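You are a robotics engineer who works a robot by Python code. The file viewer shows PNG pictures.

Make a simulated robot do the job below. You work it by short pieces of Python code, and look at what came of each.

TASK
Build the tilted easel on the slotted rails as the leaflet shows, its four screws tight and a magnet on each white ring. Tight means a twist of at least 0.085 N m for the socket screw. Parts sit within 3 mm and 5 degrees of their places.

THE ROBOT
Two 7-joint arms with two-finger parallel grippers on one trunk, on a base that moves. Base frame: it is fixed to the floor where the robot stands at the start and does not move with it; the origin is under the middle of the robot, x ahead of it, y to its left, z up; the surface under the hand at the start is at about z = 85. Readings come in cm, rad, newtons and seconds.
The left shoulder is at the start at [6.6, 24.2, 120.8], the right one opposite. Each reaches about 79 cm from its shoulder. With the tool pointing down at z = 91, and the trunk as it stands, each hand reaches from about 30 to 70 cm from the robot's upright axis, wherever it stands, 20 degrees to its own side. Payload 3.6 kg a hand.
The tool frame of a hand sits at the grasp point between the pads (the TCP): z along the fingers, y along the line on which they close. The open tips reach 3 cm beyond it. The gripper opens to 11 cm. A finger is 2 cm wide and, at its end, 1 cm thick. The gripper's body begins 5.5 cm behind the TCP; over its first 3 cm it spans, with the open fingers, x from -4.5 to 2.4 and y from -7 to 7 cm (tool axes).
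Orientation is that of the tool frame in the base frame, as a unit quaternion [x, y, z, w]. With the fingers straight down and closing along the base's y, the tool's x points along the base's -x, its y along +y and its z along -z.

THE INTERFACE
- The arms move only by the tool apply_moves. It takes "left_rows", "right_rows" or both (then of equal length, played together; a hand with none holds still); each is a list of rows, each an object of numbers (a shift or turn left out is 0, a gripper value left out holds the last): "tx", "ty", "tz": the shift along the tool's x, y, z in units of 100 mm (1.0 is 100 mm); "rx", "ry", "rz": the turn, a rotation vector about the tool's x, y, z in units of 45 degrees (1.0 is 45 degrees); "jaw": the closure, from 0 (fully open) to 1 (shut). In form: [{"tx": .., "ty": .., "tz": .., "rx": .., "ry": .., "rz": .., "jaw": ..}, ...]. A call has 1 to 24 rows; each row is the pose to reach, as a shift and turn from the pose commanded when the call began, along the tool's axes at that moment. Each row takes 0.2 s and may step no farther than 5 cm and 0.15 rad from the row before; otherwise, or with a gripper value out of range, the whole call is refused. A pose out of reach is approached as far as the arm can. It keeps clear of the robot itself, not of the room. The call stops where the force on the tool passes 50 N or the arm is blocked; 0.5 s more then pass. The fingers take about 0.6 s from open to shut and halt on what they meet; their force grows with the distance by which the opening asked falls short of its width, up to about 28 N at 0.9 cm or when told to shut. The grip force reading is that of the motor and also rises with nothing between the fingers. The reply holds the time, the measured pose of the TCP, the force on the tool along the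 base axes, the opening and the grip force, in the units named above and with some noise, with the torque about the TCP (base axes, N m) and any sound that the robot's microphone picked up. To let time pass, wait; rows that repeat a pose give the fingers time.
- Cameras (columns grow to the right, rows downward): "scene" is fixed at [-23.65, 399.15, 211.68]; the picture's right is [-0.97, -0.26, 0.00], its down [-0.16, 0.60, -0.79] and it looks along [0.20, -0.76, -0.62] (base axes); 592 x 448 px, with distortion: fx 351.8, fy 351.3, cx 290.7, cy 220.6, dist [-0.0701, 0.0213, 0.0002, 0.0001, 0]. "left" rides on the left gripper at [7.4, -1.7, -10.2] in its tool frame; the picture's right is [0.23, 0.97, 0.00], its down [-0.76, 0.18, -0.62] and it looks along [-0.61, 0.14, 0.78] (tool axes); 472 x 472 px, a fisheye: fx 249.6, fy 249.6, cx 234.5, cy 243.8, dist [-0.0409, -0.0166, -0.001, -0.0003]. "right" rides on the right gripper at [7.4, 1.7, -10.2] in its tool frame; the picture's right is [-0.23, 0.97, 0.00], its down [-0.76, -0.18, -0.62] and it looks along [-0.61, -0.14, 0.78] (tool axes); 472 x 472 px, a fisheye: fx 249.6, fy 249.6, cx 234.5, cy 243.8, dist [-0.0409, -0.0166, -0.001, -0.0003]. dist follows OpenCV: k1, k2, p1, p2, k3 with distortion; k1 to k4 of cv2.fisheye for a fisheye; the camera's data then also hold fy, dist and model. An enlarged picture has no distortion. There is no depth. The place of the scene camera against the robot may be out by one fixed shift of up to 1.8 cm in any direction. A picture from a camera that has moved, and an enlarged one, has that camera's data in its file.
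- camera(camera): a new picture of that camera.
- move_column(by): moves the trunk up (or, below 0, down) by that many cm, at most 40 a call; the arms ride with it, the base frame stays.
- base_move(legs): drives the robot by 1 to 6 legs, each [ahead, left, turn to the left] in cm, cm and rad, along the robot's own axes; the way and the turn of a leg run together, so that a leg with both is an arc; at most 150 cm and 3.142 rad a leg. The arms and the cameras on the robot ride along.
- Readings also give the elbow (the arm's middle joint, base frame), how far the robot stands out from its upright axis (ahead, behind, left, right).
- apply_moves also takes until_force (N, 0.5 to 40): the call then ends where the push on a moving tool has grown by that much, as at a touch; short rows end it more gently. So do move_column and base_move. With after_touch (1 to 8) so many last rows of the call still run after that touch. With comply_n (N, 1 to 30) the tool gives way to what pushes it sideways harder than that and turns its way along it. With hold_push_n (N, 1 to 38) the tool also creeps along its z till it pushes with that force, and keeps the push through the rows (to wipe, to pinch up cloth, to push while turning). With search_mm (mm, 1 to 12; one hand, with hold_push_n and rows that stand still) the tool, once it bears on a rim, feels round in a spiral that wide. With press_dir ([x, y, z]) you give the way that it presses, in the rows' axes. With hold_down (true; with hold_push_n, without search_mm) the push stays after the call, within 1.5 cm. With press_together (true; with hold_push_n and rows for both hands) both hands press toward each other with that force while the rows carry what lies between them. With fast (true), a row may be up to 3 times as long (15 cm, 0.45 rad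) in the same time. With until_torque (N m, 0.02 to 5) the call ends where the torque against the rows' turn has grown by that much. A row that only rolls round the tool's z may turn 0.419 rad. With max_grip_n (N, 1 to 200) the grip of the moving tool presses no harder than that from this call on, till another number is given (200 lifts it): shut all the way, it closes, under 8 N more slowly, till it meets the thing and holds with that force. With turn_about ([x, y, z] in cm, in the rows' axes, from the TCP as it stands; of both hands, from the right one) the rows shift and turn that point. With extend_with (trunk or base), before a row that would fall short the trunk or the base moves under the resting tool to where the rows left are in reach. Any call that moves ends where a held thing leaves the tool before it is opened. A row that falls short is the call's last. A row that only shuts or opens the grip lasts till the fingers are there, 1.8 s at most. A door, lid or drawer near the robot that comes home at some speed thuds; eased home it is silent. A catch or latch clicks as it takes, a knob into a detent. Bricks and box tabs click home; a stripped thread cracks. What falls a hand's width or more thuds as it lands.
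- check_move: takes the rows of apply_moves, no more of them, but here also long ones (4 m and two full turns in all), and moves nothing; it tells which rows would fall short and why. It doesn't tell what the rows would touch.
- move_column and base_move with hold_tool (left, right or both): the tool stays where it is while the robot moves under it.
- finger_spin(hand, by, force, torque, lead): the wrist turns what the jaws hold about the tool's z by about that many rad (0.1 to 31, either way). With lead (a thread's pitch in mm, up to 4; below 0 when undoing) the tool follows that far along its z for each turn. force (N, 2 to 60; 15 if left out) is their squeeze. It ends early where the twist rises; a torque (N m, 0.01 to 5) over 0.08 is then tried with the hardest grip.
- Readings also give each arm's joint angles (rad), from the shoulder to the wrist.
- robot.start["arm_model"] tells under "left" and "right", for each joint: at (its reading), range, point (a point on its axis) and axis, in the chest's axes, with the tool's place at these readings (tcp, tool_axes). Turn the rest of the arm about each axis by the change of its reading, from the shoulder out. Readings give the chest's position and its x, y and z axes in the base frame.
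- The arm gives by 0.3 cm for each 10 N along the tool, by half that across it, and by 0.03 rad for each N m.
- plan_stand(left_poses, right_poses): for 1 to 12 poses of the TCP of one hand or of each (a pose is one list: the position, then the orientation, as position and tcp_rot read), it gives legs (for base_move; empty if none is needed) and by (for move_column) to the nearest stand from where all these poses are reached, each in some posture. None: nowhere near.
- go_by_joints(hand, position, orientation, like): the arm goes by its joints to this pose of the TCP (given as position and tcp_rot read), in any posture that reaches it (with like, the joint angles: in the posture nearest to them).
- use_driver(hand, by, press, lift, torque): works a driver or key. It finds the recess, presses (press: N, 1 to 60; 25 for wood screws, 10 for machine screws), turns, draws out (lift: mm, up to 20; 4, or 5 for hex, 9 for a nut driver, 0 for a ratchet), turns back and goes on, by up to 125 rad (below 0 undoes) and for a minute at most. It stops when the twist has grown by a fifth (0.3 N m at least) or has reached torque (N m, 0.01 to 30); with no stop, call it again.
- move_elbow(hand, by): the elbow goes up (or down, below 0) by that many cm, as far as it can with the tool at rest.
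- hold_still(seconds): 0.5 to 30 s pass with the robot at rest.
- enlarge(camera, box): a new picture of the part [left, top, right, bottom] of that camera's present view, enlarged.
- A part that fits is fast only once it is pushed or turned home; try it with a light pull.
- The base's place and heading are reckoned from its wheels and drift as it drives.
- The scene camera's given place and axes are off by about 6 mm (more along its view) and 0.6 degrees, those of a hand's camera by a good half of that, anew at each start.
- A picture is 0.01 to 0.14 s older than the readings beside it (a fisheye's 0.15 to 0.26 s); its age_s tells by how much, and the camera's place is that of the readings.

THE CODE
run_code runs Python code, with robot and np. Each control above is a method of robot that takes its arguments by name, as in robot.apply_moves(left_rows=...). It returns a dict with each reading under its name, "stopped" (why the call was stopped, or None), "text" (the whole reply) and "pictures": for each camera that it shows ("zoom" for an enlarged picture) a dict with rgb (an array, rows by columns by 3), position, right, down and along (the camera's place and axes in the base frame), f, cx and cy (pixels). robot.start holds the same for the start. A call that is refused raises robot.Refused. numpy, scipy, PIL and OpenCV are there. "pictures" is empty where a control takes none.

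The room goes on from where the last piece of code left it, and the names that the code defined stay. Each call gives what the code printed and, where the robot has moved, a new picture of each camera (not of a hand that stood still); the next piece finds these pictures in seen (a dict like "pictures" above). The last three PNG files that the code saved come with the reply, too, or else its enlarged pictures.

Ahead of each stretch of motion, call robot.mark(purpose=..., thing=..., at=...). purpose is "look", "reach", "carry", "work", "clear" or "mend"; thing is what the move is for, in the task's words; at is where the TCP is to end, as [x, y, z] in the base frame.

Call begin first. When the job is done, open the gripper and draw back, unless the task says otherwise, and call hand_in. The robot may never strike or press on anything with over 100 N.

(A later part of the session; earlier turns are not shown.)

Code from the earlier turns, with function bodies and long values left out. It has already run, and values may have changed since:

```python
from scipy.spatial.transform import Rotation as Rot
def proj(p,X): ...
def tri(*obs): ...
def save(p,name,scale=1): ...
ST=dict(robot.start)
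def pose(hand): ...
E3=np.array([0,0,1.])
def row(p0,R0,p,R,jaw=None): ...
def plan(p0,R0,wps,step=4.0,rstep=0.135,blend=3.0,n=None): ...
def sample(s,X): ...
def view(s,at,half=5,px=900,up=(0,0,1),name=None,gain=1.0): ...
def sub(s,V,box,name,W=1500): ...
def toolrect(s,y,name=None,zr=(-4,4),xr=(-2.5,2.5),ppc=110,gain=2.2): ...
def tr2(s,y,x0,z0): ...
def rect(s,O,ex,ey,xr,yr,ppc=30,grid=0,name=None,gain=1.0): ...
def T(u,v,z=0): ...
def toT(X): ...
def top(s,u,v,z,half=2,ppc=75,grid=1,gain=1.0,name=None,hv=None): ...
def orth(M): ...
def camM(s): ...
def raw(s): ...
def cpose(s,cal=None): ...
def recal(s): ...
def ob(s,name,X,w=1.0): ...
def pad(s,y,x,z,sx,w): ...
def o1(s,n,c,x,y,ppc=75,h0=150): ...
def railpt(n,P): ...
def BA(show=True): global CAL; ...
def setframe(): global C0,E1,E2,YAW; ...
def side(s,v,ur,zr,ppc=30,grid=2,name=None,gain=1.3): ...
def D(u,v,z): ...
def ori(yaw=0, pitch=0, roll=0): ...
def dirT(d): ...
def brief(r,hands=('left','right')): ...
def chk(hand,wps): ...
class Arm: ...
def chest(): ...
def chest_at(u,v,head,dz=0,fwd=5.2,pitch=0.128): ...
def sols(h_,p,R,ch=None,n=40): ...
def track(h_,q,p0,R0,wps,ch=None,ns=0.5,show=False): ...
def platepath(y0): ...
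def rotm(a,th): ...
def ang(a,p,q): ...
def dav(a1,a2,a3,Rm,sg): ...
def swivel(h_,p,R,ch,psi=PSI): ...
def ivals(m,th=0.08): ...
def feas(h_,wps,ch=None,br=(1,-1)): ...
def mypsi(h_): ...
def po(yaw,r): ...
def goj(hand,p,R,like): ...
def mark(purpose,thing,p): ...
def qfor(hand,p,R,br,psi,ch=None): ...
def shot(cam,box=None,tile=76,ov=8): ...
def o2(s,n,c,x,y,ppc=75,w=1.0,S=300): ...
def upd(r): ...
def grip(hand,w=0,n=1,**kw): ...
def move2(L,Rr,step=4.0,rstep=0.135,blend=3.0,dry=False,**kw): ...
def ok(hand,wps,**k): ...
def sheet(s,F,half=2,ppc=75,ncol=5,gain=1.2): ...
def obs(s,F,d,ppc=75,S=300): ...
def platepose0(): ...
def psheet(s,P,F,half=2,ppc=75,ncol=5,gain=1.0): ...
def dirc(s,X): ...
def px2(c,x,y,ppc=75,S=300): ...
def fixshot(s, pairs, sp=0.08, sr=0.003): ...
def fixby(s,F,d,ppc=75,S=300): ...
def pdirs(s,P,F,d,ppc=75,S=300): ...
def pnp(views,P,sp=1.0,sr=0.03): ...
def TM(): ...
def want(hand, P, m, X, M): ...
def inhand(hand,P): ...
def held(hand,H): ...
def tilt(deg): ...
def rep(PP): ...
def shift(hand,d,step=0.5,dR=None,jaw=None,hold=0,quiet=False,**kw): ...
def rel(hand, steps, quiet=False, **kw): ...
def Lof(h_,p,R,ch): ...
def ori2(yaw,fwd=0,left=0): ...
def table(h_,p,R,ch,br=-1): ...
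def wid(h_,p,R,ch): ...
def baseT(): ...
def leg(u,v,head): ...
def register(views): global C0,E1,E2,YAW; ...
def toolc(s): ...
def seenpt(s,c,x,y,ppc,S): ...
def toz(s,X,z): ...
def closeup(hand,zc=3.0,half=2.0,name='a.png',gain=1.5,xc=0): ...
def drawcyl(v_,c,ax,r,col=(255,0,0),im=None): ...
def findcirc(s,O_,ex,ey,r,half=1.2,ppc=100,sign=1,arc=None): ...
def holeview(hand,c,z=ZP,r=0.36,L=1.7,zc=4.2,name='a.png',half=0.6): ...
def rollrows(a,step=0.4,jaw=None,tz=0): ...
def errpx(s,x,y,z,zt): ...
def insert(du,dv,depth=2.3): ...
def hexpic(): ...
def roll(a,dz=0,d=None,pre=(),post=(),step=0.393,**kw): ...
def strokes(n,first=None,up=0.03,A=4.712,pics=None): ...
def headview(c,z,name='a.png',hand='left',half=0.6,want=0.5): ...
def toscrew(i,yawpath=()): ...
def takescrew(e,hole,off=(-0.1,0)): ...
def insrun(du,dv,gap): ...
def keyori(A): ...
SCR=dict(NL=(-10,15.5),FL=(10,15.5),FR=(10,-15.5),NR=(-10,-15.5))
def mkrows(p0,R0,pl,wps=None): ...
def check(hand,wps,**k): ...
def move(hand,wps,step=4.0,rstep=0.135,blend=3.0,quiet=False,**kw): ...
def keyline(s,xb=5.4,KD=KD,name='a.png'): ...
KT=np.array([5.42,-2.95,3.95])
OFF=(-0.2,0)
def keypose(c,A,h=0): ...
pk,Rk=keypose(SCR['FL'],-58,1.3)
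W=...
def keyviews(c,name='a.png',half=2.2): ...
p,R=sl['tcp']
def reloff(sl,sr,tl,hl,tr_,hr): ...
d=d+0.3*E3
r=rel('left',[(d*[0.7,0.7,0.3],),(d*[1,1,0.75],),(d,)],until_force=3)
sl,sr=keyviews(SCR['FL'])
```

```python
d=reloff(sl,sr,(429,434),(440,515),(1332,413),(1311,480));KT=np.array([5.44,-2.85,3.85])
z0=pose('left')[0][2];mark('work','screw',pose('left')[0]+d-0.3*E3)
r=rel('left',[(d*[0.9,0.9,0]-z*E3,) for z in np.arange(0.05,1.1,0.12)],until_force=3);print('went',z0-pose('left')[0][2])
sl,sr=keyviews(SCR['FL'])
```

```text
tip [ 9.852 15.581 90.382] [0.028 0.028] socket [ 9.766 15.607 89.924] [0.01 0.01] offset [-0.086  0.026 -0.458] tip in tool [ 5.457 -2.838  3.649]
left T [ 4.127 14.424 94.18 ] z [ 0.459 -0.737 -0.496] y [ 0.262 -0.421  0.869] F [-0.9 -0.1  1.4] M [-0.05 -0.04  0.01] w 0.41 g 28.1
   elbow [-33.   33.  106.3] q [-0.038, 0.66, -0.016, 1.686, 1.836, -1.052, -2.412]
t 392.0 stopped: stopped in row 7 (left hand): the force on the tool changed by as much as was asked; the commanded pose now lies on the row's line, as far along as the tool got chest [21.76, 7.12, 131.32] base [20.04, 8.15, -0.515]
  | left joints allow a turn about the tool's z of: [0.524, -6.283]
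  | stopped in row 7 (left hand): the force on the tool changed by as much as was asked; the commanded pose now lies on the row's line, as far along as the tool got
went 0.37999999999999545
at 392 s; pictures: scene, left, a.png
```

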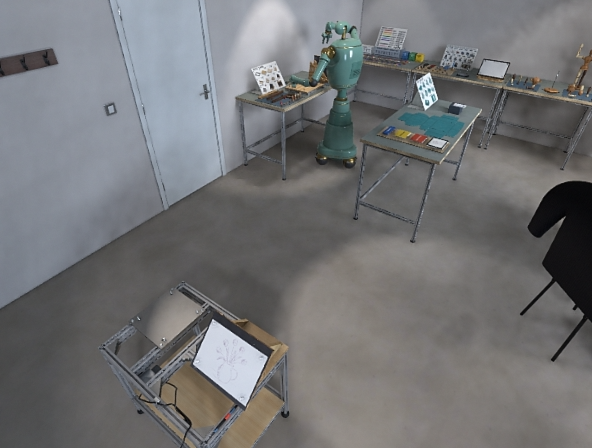

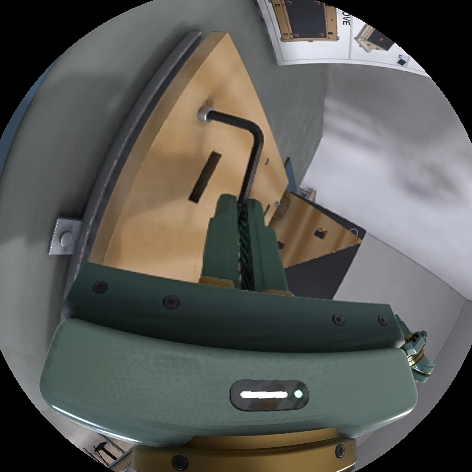

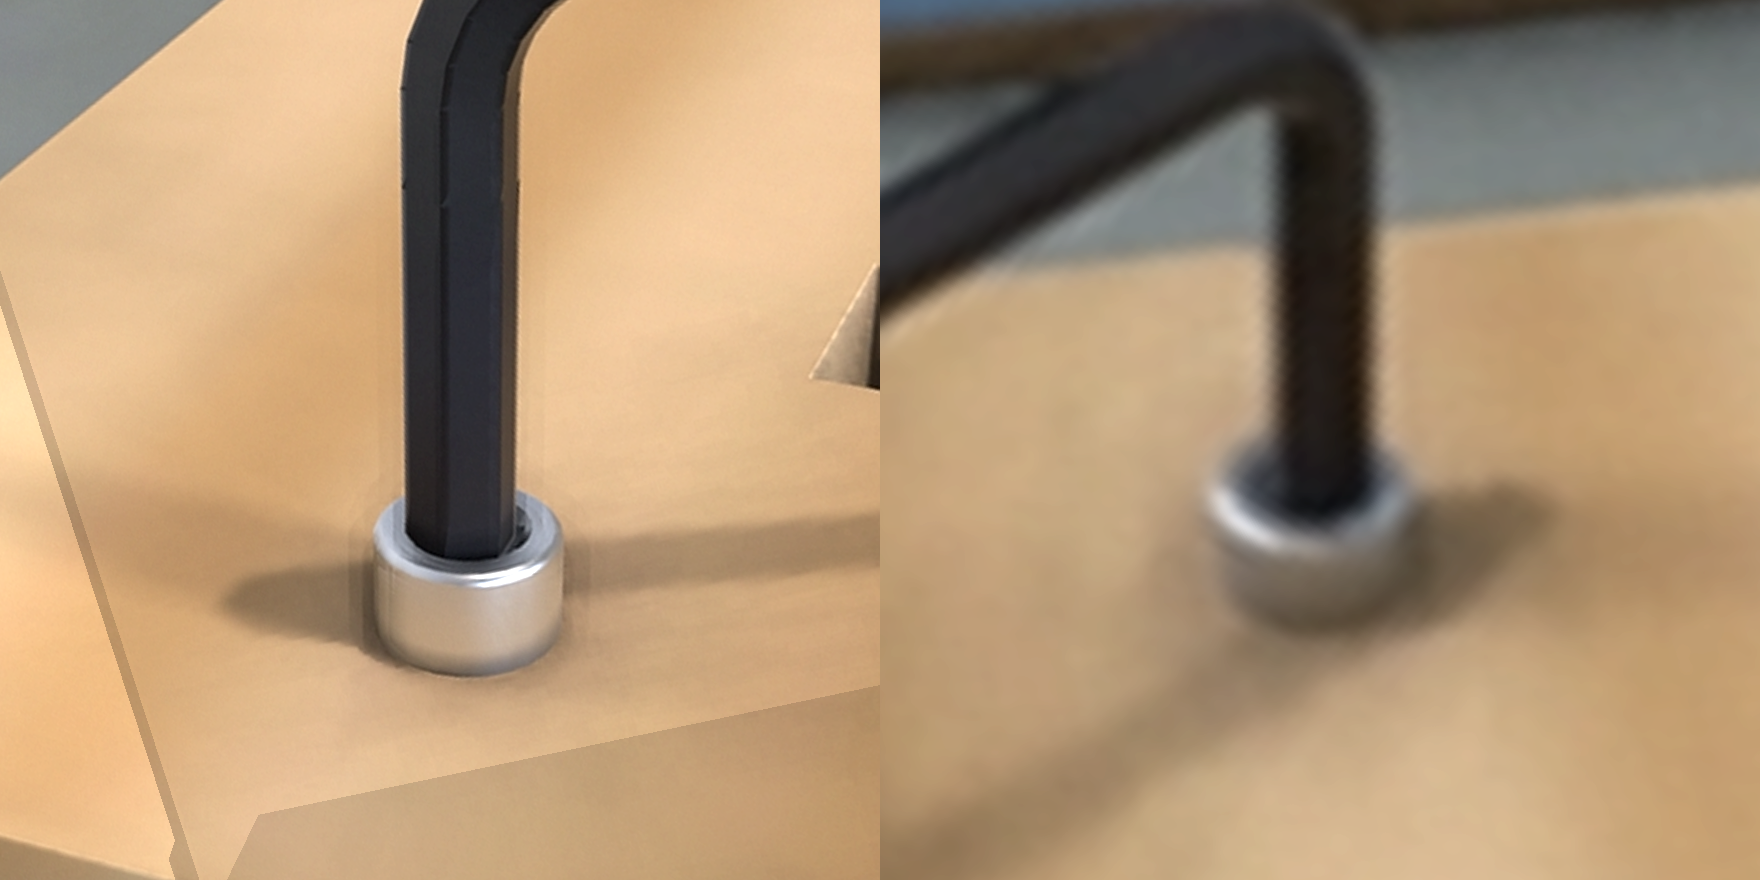

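```python
def tipmark(sl):
    p,R=sl['tcp'];return proj(sl['v'],p+R.apply(KTP))
p,R=sl['tcp'];KTP=np.array([5.45,-2.83,3.75])
dr=sl['v']['right']*0.06
z0=pose('left')[0][2]
r=rel('left',[(dr-z*E3,) for z in np.arange(0.0,0.7,0.1)],until_force=6);print('went',z0-pose('left')[0][2])
sl,sr=keyviews(SCR['FL']);print(tipmark(sl))
```

```text
left T [ 4.128 14.307 93.76 ] z [ 0.46  -0.737 -0.495] y [ 0.259 -0.422  0.869] F [ 0.4 -0.1  2.7] M [ 0.   -0.15 -0.05] w 0.41 g 28.4
   elbow [-33.   33.1 106.4] q [-0.04, 0.653, -0.016, 1.676, 1.84, -1.052, -2.429]
t 394.1 stopped: stopped in row 7 (left hand): the force on the tool changed by as much as was asked; the commanded pose now lies on the row's line, as far along as the tool got chest [21.75, 7.11, 131.32] base [20.04, 8.15, -0.515]
  | left joints allow a turn about the tool's z of: [0.524, -6.283]
  | stopped in row 7 (left hand): the force on the tool changed by as much as was asked; the commanded pose now lies on the row's line, as far along as the tool got
went 0.4200000000000017
[440.504 572.108]
at 394 s; pictures: scene, left, a.png
```

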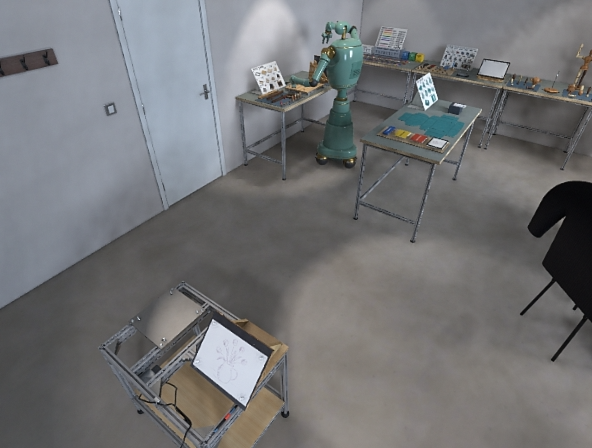

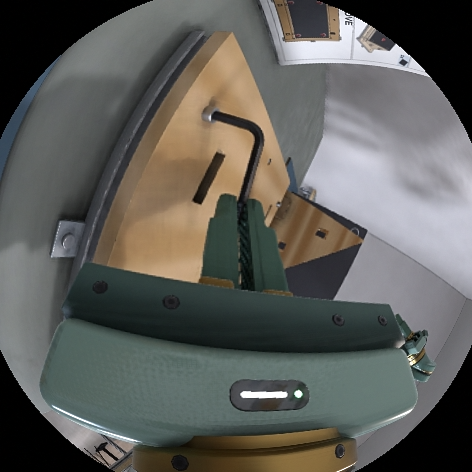

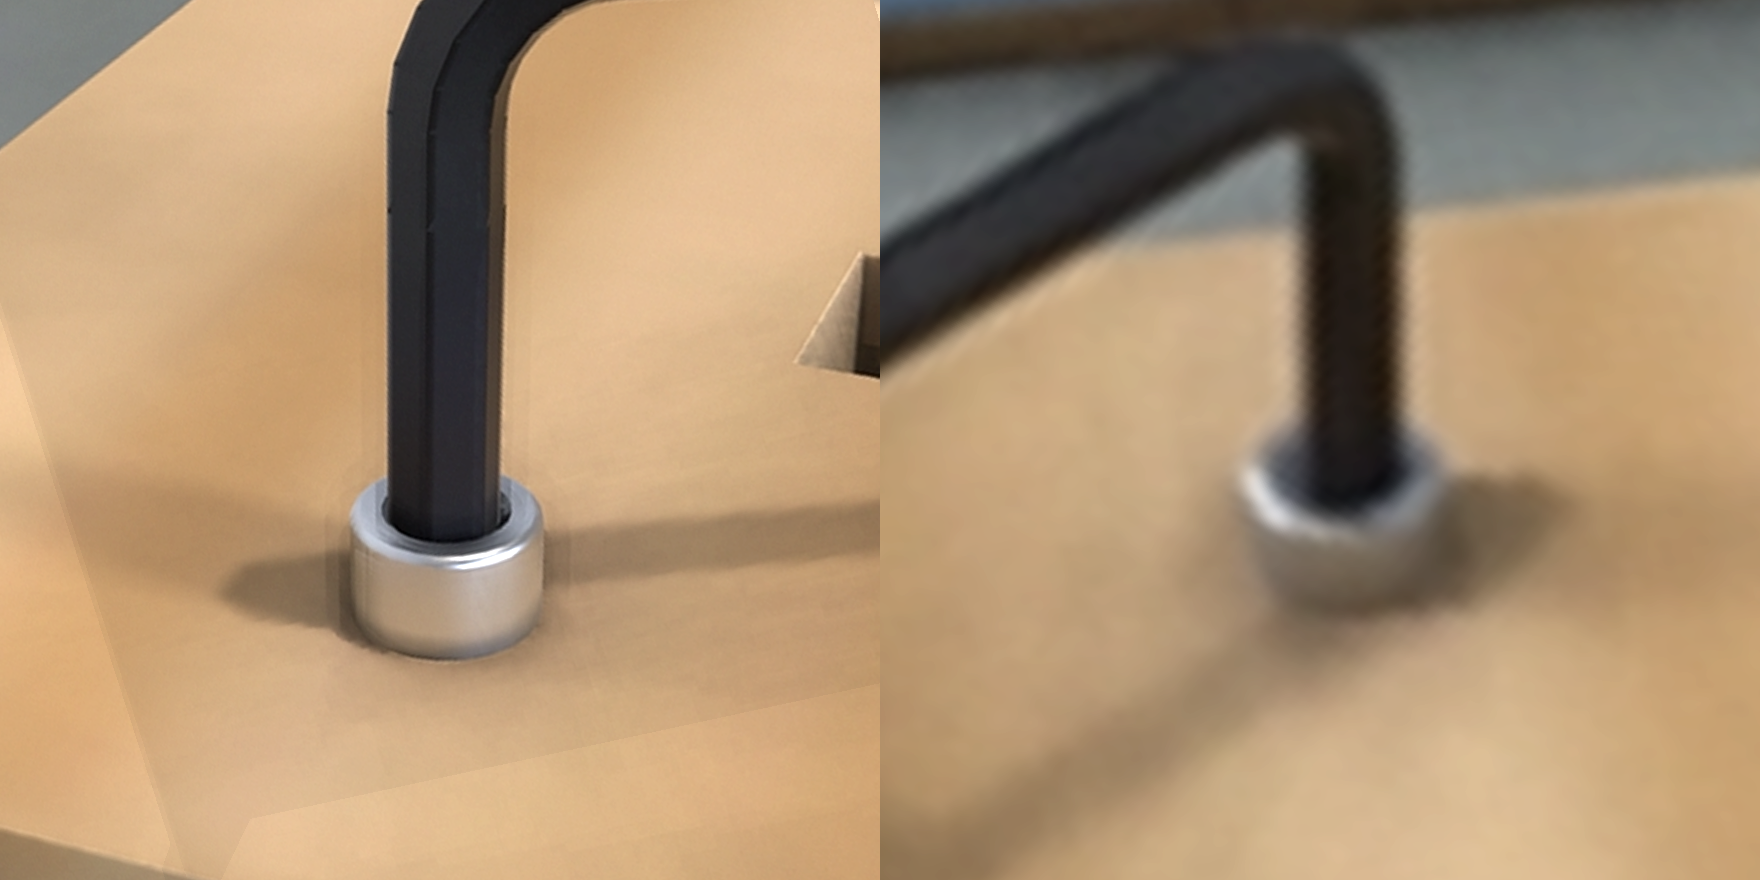

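```python
def twist():
    p,R=pose('left');F=np.array(ST.get('left_mean force',ST['left_wrist_force']),float);M=np.array(ST['left_torque']);r_=-R.apply(KTP)/100
    return M[2]+np.cross(r_,F)[2],M[2],dirT(F)
def keyturn(deg,hold=3,stepdeg=3,**kw):
    p0,R0=pose('left');c=p0+R0.apply(KTP);n=int(np.ceil(abs(deg)/stepdeg));st=[]
    for a in np.arange(1,n+1)/n:
        rv=-E3*np.radians(deg*a);st.append((c+Rot.from_rotvec(rv).apply(p0-c)-p0,rv))
    ST.pop('left_mean force',None);r=rel('left',st+[st[-1]]*hold,quiet=True,**kw);z=dirT(pose('left')[1].apply([0,0,1]))
    print('A %.1f'%np.degrees(np.arctan2(z[1],z[0])),'twist %.3f Mz %.2f'%twist()[:2],twist()[2].round(1),'w',ST['left_grip_width'],'q',ST['left_joint angles'][4:],r['stopped'],[l for l in r['text'].split('\n') if 'sound' in l or 'hear' in l]);return twist()[0]
print(twist())
keyturn(12)
sl,sr=keyviews(SCR['FL']);print(tipmark(sl))
```

```text
(np.float64(-0.05430237493779417), np.float64(-0.05), array([-0.135,  0.045,  0.54 ]))
A -70.2 twist 0.048 Mz 0.02 [-0.1 -0.5  1.5] w 0.41 q [2.086, -1.297, -2.569] None []
[426.881 578.614]
at 396 s; pictures: scene, left, a.png
```

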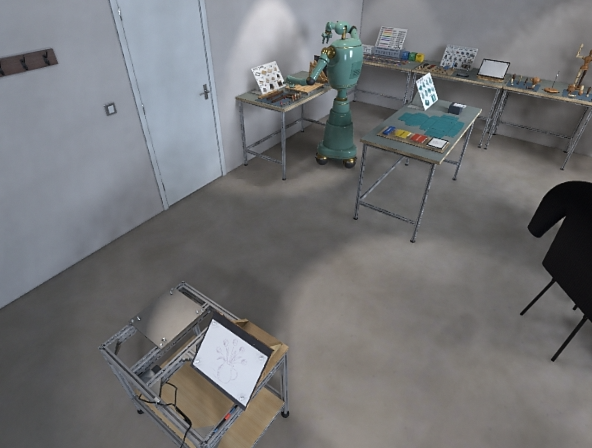

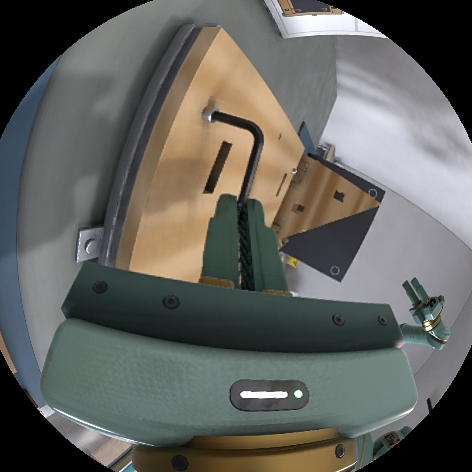

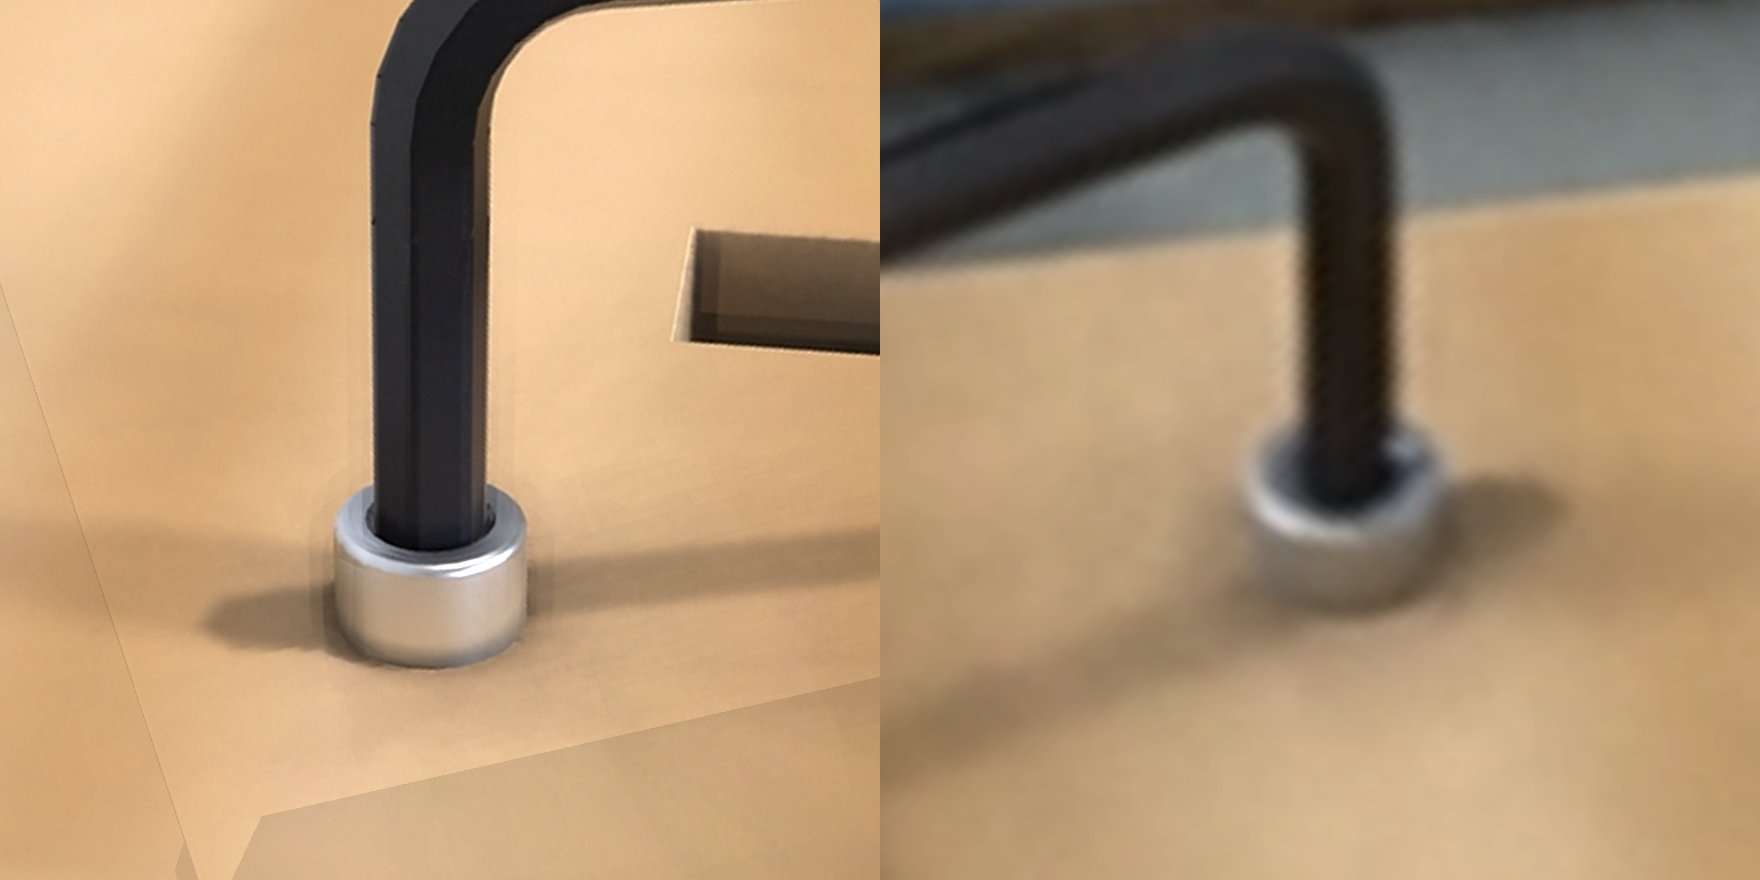

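```python
for i in range(3):
    tw=keyturn(10)
    if tw>0.18: break
sl,sr=keyviews(SCR['FL']);print(tipmark(sl));feas('left',[pose('left')],br=(-1,))
```

```text
A -80.3 twist 0.027 Mz 0.00 [ 2.  -0.8 -1.7] w 0.41 q [2.244, -1.522, -2.641] None []
A -90.3 twist 0.051 Mz -0.03 [-0.  -1.5 -0.3] w 0.41 q [2.377, -1.773, -2.695] None []
A -100.2 twist 0.086 Mz -0.05 [-0.4 -2.5  0.6] w 0.41 q [2.459, -2.058, -2.709] None []
[440.279 593.998]
[ 5. 18. 94.] L56  -1:[(5, 70), (130, 140)][ 2.3 -2.4 -2.5]
at 400 s; pictures: scene, left, a.png
```

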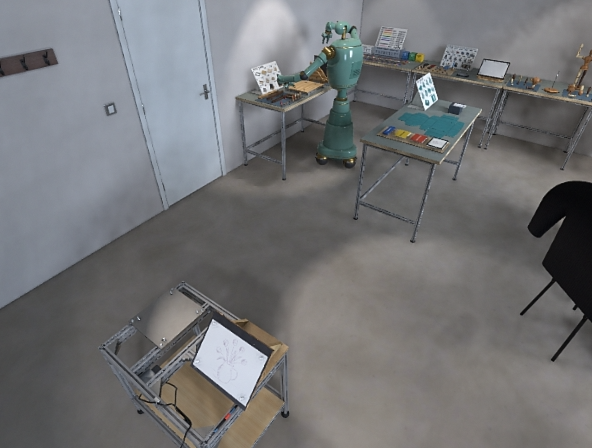

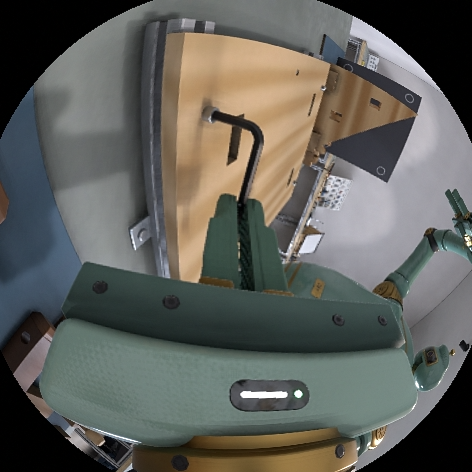

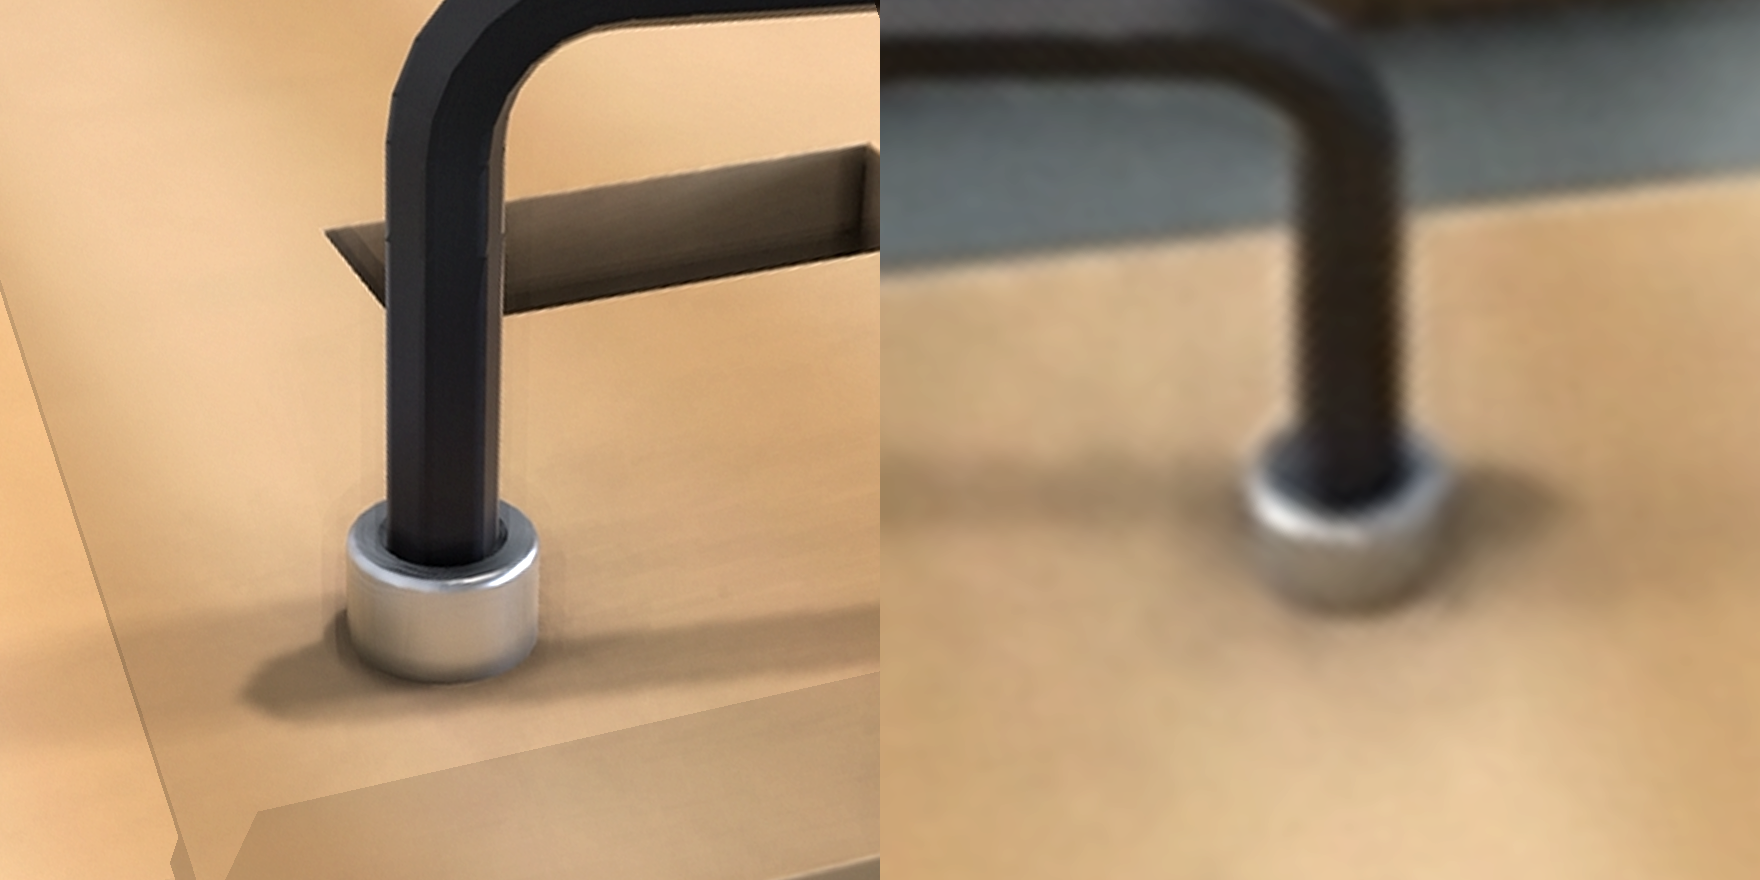

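```python
out=[]
for i in range(12):
    r=robot.camera(camera='left');out.append([r.get('time_s',np.nan)]+list(r.get('left_wrist_force',[np.nan]*3))+list(r.get('left_torque',[np.nan]*3))+list(r.get('left_position',[np.nan]*3)))
print(r.keys());print(np.array(out))
```

```text
dict_keys(['stopped', 'text', 'taken', 'pictures'])
[[nan nan nan nan nan nan nan nan nan nan]
 [nan nan nan nan nan nan nan nan nan nan]
 [nan nan nan nan nan nan nan nan nan nan]
 [nan nan nan nan nan nan nan nan nan nan]
 [nan nan nan nan nan nan nan nan nan nan]
 [nan nan nan nan nan nan nan nan nan nan]
 [nan nan nan nan nan nan nan nan nan nan]
 [nan nan nan nan nan nan nan nan nan nan]
 [nan nan nan nan nan nan nan nan nan nan]
 [nan nan nan nan nan nan nan nan nan nan]
 [nan nan nan nan nan nan nan nan nan nan]
 [nan nan nan nan nan nan nan nan nan nan]]
at 400 s; pictures: none, as the robot has not moved
```

```python
import inspect
mark('work','far-left socket screw',pose('left')[0])
r=upd(robot.hold_still(seconds=1.0));print(r['text']);print(twist())
brief(r)
sl,sr=keyviews(SCR['FL'])
```

```text
time_s: 401.0
left_position: [74.98, 16.52, 93.87]
left_tcp_rot: [0.834, -0.231, -0.134, 0.483]
left_wrist_force: [-0.2, -1.9, 1.0]
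left_mean force: [-0.29, -1.96, 0.91]
left_torque: [-0.1, 0.01, 0.0]
left_grip_width: 0.41
left_grasp_force: 28.6
left_joint angles: [0.515, 0.689, -0.279, 0.967, 2.461, -2.058, -2.71]
left_elbow: [56.43, 37.63, 110.59]
right_position: [49.17, -34.29, 131.09]
right_tcp_rot: [0.882, -0.418, 0.196, 0.091]
right_wrist_force: [0.7, 0.1, 1.0]
right_mean force: [-0.06, 0.07, 0.13]
right_torque: [0.01, 0.01, -0.01]
right_grip_width: 4.0
right_grasp_force: 0.1
right_joint angles: [2.122, 0.812, -1.611, 1.943, 2.292, -2.115, -0.948]
right_elbow: [19.6, -42.9, 142.36]
trunk travel left (down, up): [-42.7, 33.6]
robot x, y, heading: [20.04, 8.15, -0.515]
stands out: [54.5, 32.6, 55.6, 51.1]
chest position: [21.78, 7.09, 131.32]
chest axes: [[0.8716, -0.4866, -0.0584], [0.4875, 0.8731, 0.0002], [0.0509, -0.0286, 0.9983]]
(np.float64(0.08567069158596308), np.float64(0.0), array([ 0.423, -1.936,  0.91 ]))
left T [ 4.692 18.38  93.87 ] z [-0.154 -0.854 -0.498] y [-0.088 -0.49   0.867] F [ 0.5 -1.8  1. ] M [-0.1  -0.03  0.  ] w 0.41 g 28.6
   elbow [-20.1  31.6 110.6] q [0.515, 0.689, -0.279, 0.967, 2.461, -2.058, -2.71]
right T [ -1.447 -38.278 131.09 ] z [ 0.367 -0.208 -0.907] y [-0.499 -0.867 -0.003] F [0.6 0.3 1. ] M [ 0.01  0.01 -0.01] w 4.0 g 0.1
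   elbow [-26.1 -56.8 142.4] q [2.122, 0.812, -1.611, 1.943, 2.292, -2.115, -0.948]
t 401.0 stopped: None chest [21.78, 7.09, 131.32] base [20.04, 8.15, -0.515]
at 401 s; pictures: scene, a.png
```

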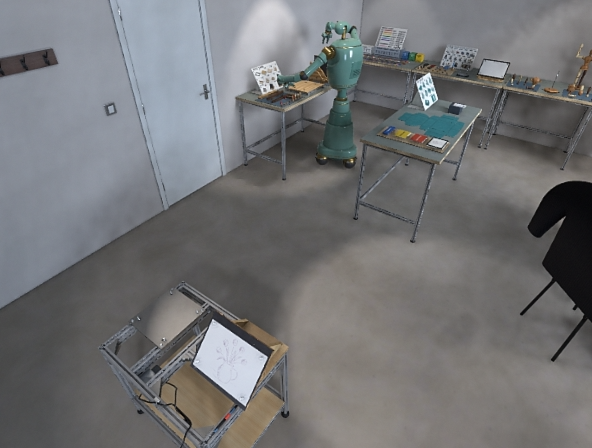

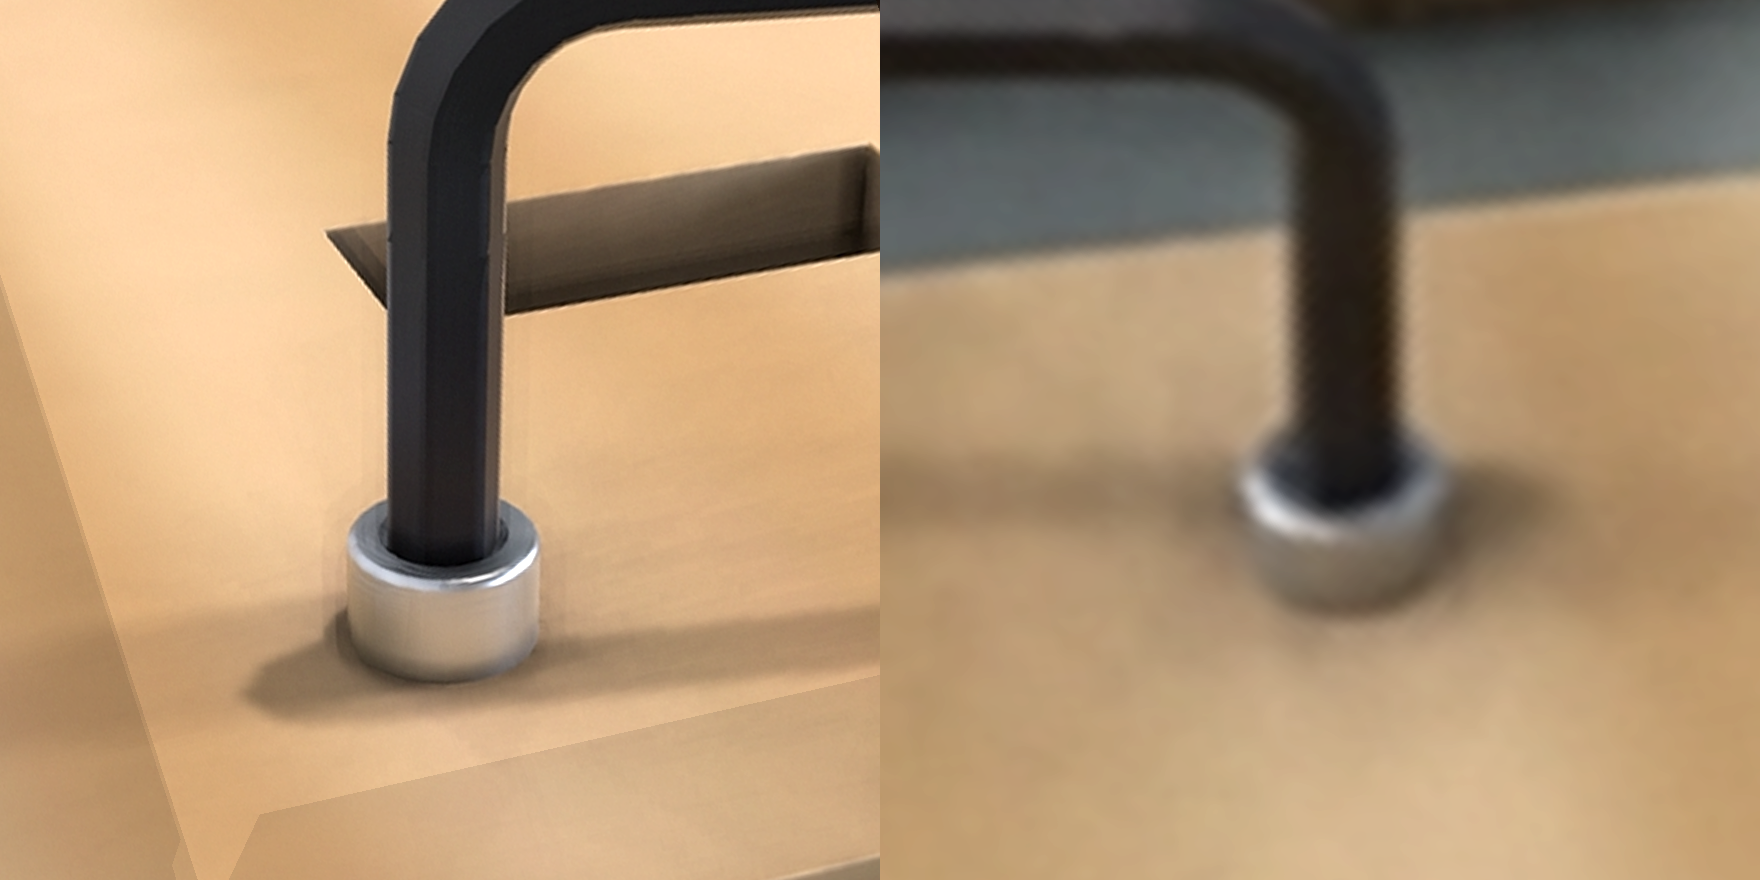

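```python
p0,R0=pose('left');c=p0+R0.apply(KTP)
for d in (8,15,22,30):
    rv=-E3*np.radians(d);p=c+Rot.from_rotvec(rv).apply(p0-c);R=Rot.from_rotvec(rv)*R0
    feas('left',[(p,R)],br=(-1,))
    print(d,robot.check_move(left_rows=[row(p0,R0,p,R,None)])['text'][:400])
print(robot.start['arm_model']['left'])
```

```text
[ 5. 19. 94.] L58  -1:[(15, 70), (130, 145)][ 2.4 -2.4 -2.6]
8 every row is in reach
[ 6. 20. 94.] L60  -1:[(15, 60), (150, 150)][ 2.4 -2.6 -2.7]
15 every row is in reach
[ 6. 20. 94.] L62
22 left hand would fall short: row 1 (row 1: the arm is stretched; short by 0.5 cm and 0.087 rad; the last pose is in reach with the trunk moved by -10.0 cm; with extend_with the robot looks for a place from which the rows are in reach)
[ 7. 21. 94.] L63
30 left hand would fall short: row 1 (row 1: the arm is stretched; short by 1.3 cm and 0.227 rad; the last pose is in reach with the trunk moved by -15.0 cm; with extend_with the robot looks for a place from which the rows are in reach)
{'at': [2.3815, 1.09048, -1.8045, 1.77133, 2.8599, -2.39197, 1.60867], 'range': [[-1.15192, 2.96706], [-0.40143, 2.56563], [-2.56563, 2.56563], [0.03491, 2.51327], [-2.86234, 2.86234], [-2.86234, 2.86234], [-3.00197, 3.00197]], 'point': [[1.94, 17.35, 0.02], [1.94, 24.15, 0.02], [4.91, 32.45, 3.16], [14.09, 50.51, 11.84], [21.74, 47.1, 16.66], [35.12, 35.01, 24.3], [35.83, 35.01, 18.84]], 'axis': [[0.0, -1.0, -0.0001], [-0.7251, -0.0001, 0.6887], [-0.3182, -0.8868, -0.3351], [0.5639, 0.1071, -0.8189], [-0.6835, 0.6171, -0.39], [-0.9225, 0.0319, 0.3847], [-0.1286, 0.0002, 0.9917]], 'slides': [False, False, False, False, False, False, False], 'tcp': [37.56, 35.01, 5.46], 'tool_axes': [[-0.9917, -0.0011, -0.1286], [-0.0011, 1.0, -0.0003], [0.1286, -0.0002, -0.9917]]}
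at 401 s; pictures: scene
```

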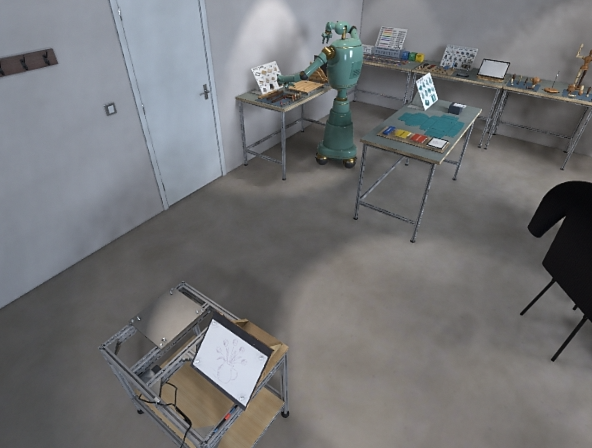

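```python
mark('work','far-left socket screw',pose('left')[0]+D(0.6,1,0))
keyturn(10,hold=5,stepdeg=2.5)
print(ST['left_torque'],ST['left_mean force'])
```

```text
A -109.9 twist 0.111 Mz 0.00 [-0.9 -1.7  1.4] w 0.41 q [2.513, -2.354, -2.724] None []
[-0.08, 0.07, 0.0] [-1.48, -1.3, 1.43]
at 403 s; pictures: scene, left
```

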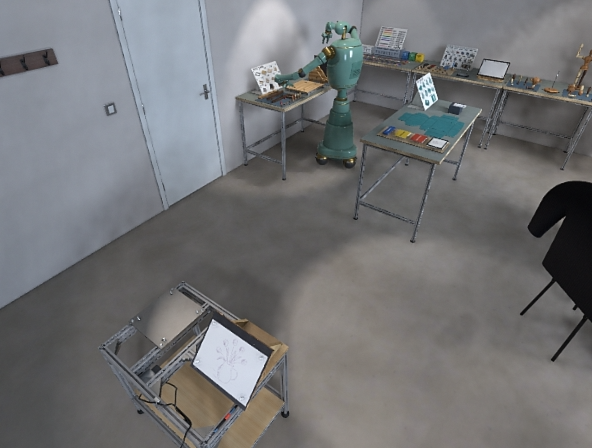

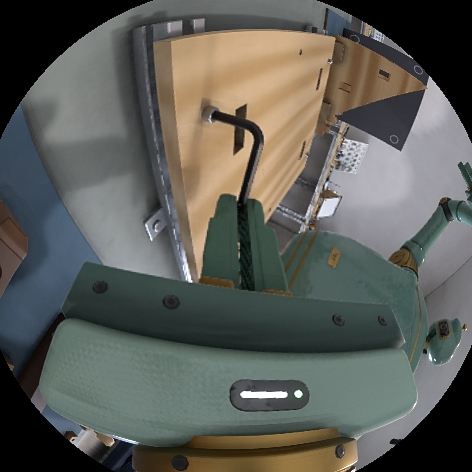

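```python
keyturn(6,hold=5,stepdeg=2)
print(ST['left_torque'],ST['left_mean force']);brief(None,('left',))
sl,sr=keyviews(SCR['FL']);print(tipmark(sl))
```

```text
A -116.4 twist 0.124 Mz 0.05 [ 0.9 -2.7 -1.4] w 0.41 q [2.506, -2.536, -2.806] None []
[0.04, 0.04, 0.05] [-0.11, -2.88, -1.38]
left T [ 5.666 19.508 93.91 ] z [-0.386 -0.778 -0.497] y [-0.215 -0.448  0.868] F [ 1.4 -2.5 -2.7] M [0.02 0.05 0.05] w 0.41 g 27.8
   elbow [-12.6  26.3 114.9] q [0.894, 0.546, -0.4, 0.382, 2.506, -2.536, -2.806]
[434.192 575.211]
at 405 s; pictures: scene, left, a.png
```

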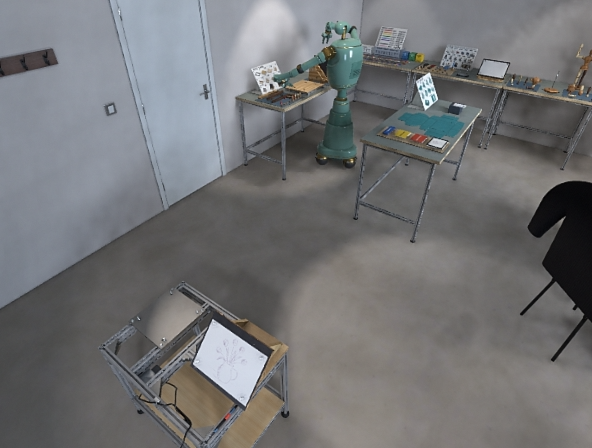

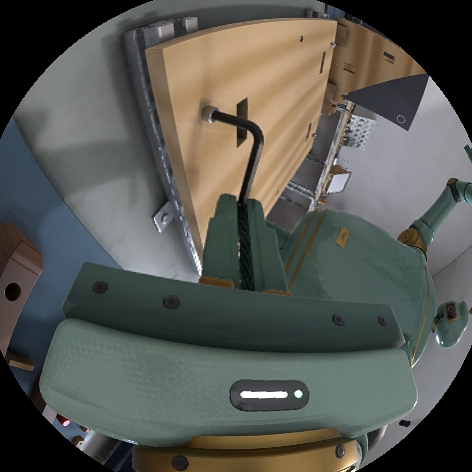

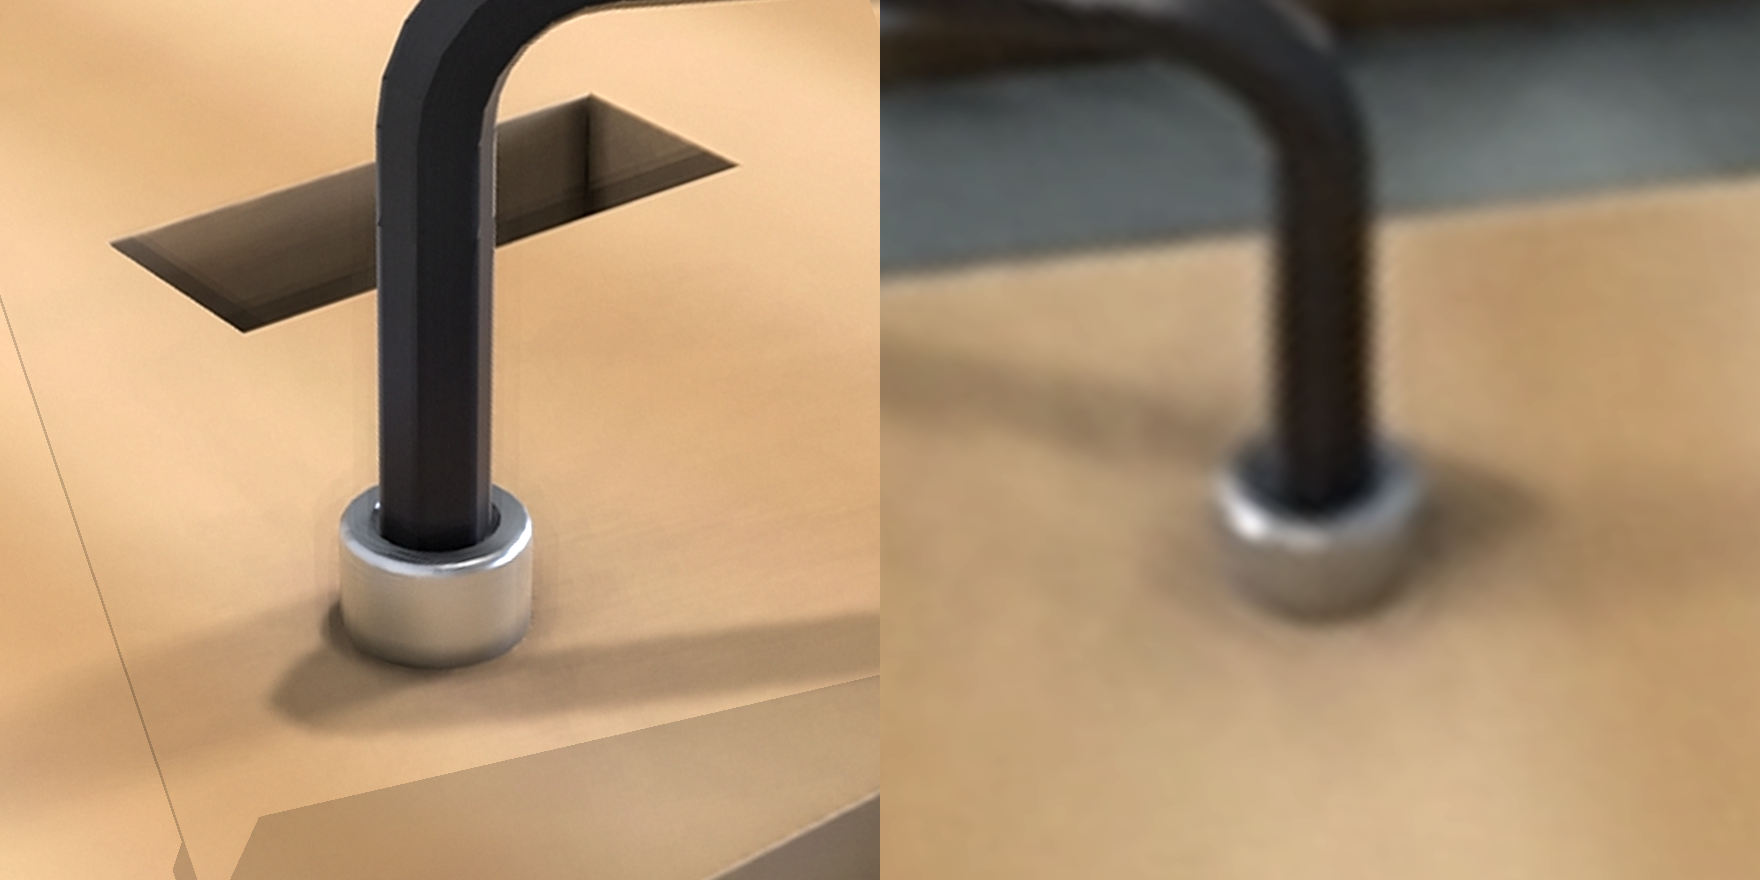

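```python
p0,R0=pose('left')
w=[keypose(SCR['FL'],-110,1.5),keypose((10,8),-85,3),keypose((10,-5),-50,3),keypose(SCR['FR'],-26,1.3),keypose(SCR['FR'],-60,0),keypose(SCR['FR'],-90,0),keypose(SCR['FR'],-100,0)]
feas('left',w,br=(-1,))
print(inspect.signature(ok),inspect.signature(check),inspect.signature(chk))
print(check('left',w))
w=[keypose(SCR['NR'],a,0) for a in (-30,-45,-60,-90,-120,-130)];feas('left',w,br=(-1,))
w=[keypose(SCR['NL'],a,0) for a in (-30,-41,-60,-90,-110,-120)];feas('left',w,br=(-1,))
```

```text
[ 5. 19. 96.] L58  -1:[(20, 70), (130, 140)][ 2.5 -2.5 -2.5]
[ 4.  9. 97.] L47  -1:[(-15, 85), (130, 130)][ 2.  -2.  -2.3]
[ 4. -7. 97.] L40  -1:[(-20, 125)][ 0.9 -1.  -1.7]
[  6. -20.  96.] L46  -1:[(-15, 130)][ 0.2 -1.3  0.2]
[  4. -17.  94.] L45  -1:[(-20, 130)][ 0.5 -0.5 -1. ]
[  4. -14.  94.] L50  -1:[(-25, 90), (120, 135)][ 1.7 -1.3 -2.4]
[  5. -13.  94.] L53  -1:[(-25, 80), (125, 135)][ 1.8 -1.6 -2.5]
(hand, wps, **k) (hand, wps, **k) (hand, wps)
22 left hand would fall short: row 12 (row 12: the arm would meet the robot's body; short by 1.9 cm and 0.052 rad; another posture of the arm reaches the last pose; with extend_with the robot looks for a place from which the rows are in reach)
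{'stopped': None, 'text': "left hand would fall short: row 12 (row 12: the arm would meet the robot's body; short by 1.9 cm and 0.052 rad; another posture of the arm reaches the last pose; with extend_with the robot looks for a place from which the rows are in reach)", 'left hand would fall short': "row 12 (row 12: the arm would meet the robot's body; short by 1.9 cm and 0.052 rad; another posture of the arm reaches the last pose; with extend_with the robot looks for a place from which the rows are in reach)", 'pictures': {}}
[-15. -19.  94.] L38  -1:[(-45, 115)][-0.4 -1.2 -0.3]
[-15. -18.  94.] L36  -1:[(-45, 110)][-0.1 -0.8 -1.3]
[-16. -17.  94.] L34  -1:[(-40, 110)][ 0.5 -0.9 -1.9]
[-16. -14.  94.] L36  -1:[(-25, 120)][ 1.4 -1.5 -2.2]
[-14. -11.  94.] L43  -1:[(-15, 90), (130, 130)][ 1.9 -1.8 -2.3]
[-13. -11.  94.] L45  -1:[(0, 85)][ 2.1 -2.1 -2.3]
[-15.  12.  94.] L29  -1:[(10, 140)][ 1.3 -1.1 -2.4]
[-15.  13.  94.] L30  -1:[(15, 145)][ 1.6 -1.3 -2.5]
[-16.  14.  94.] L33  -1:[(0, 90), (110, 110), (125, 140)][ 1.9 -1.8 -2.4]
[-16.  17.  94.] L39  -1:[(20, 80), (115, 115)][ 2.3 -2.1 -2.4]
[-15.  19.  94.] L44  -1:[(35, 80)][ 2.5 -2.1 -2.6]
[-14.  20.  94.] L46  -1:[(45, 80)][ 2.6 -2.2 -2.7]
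at 405 s; pictures: scene
```

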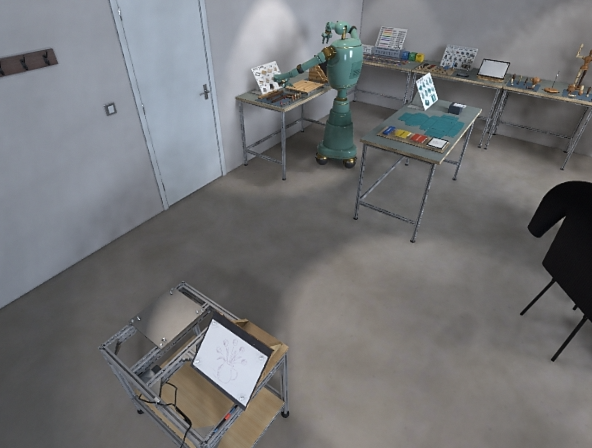

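```python
p0,R0=pose('left')
def tryp(w,hand='left'):
    p0,R0=pose(hand);pl=plan(p0,R0,w,4.0,0.135,3.0)
    if len(pl)>24: pl=[pl[int(round(i))] for i in np.linspace(0,len(pl)-1,24)]
    r=robot.check_move(**{hand+'_rows':[row(p0,R0,q[0],q[1],None) for q in pl]});t=r['text']
    import re
    m=re.search(r'row (\d+):',t)
    print(len(pl),t[:260], ('AT',toT(pl[int(m.group(1))-1][0]),dirT(pl[int(m.group(1))-1][1].apply([0,0,1]))) if m else '')
tryp([keypose(SCR['FL'],-110,1.5),keypose((10,8),-85,3),keypose((10,-5),-50,3),keypose(SCR['FR'],-26,1.3)])
tryp([keypose(SCR['FL'],-110,1.5),keypose((10,8),-100,3),keypose((10,-8),-70,3),keypose(SCR['FR'],-26,1.3)])
tryp([keypose(SCR['FL'],-110,1.5),keypose((10,8),-70,3),keypose((10,-5),-30,3),keypose(SCR['FR'],-26,1.3)])
tryp([keypose(SCR['FL'],-110,1.5),keypose((10,8),-85,3),keypose((10,-5),-50,3),keypose(SCR['FR'],-26,1.3),keypose(SCR['FR'],-26,0),keypose(SCR['FR'],-60,0),keypose(SCR['FR'],-90,0)])
```

```text
13 left hand would fall short: row 12 (row 12: the arm would meet the robot's body; short by 1.9 cm and 0.07 rad; another posture of the arm reaches the last pose; with extend_with the robot looks for a place from which the rows are in reach) ('AT', array([  5.52 , -17.82 ,  95.779]), array([ 0.755, -0.424, -0.5  ]))
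15 left hand would fall short: row 14 (row 14: the arm would meet the robot's body; short by 1.8 cm and 0.122 rad; another posture of the arm reaches the last pose; with extend_with the robot looks for a place from which the rows are in reach) ('AT', array([  5.577, -18.706,  95.669]), array([ 0.756, -0.423, -0.5  ]))
15 left hand would fall short: row 14 (row 14: the arm would meet the robot's body; short by 1.9 cm and 0.017 rad; another posture of the arm reaches the last pose; with extend_with the robot looks for a place from which the rows are in reach) ('AT', array([  5.655, -17.805,  95.818]), array([ 0.774, -0.388, -0.5  ]))
21 left hand would fall short: row 12 (row 12: the arm would meet the robot's body; short by 1.9 cm and 0.07 rad; another posture of the arm reaches the last pose; with extend_with the robot looks for a place from which the rows are in reach) ('AT', array([  5.559, -18.219,  95.452]), array([ 0.76 , -0.415, -0.5  ]))
at 405 s; pictures: scene
```

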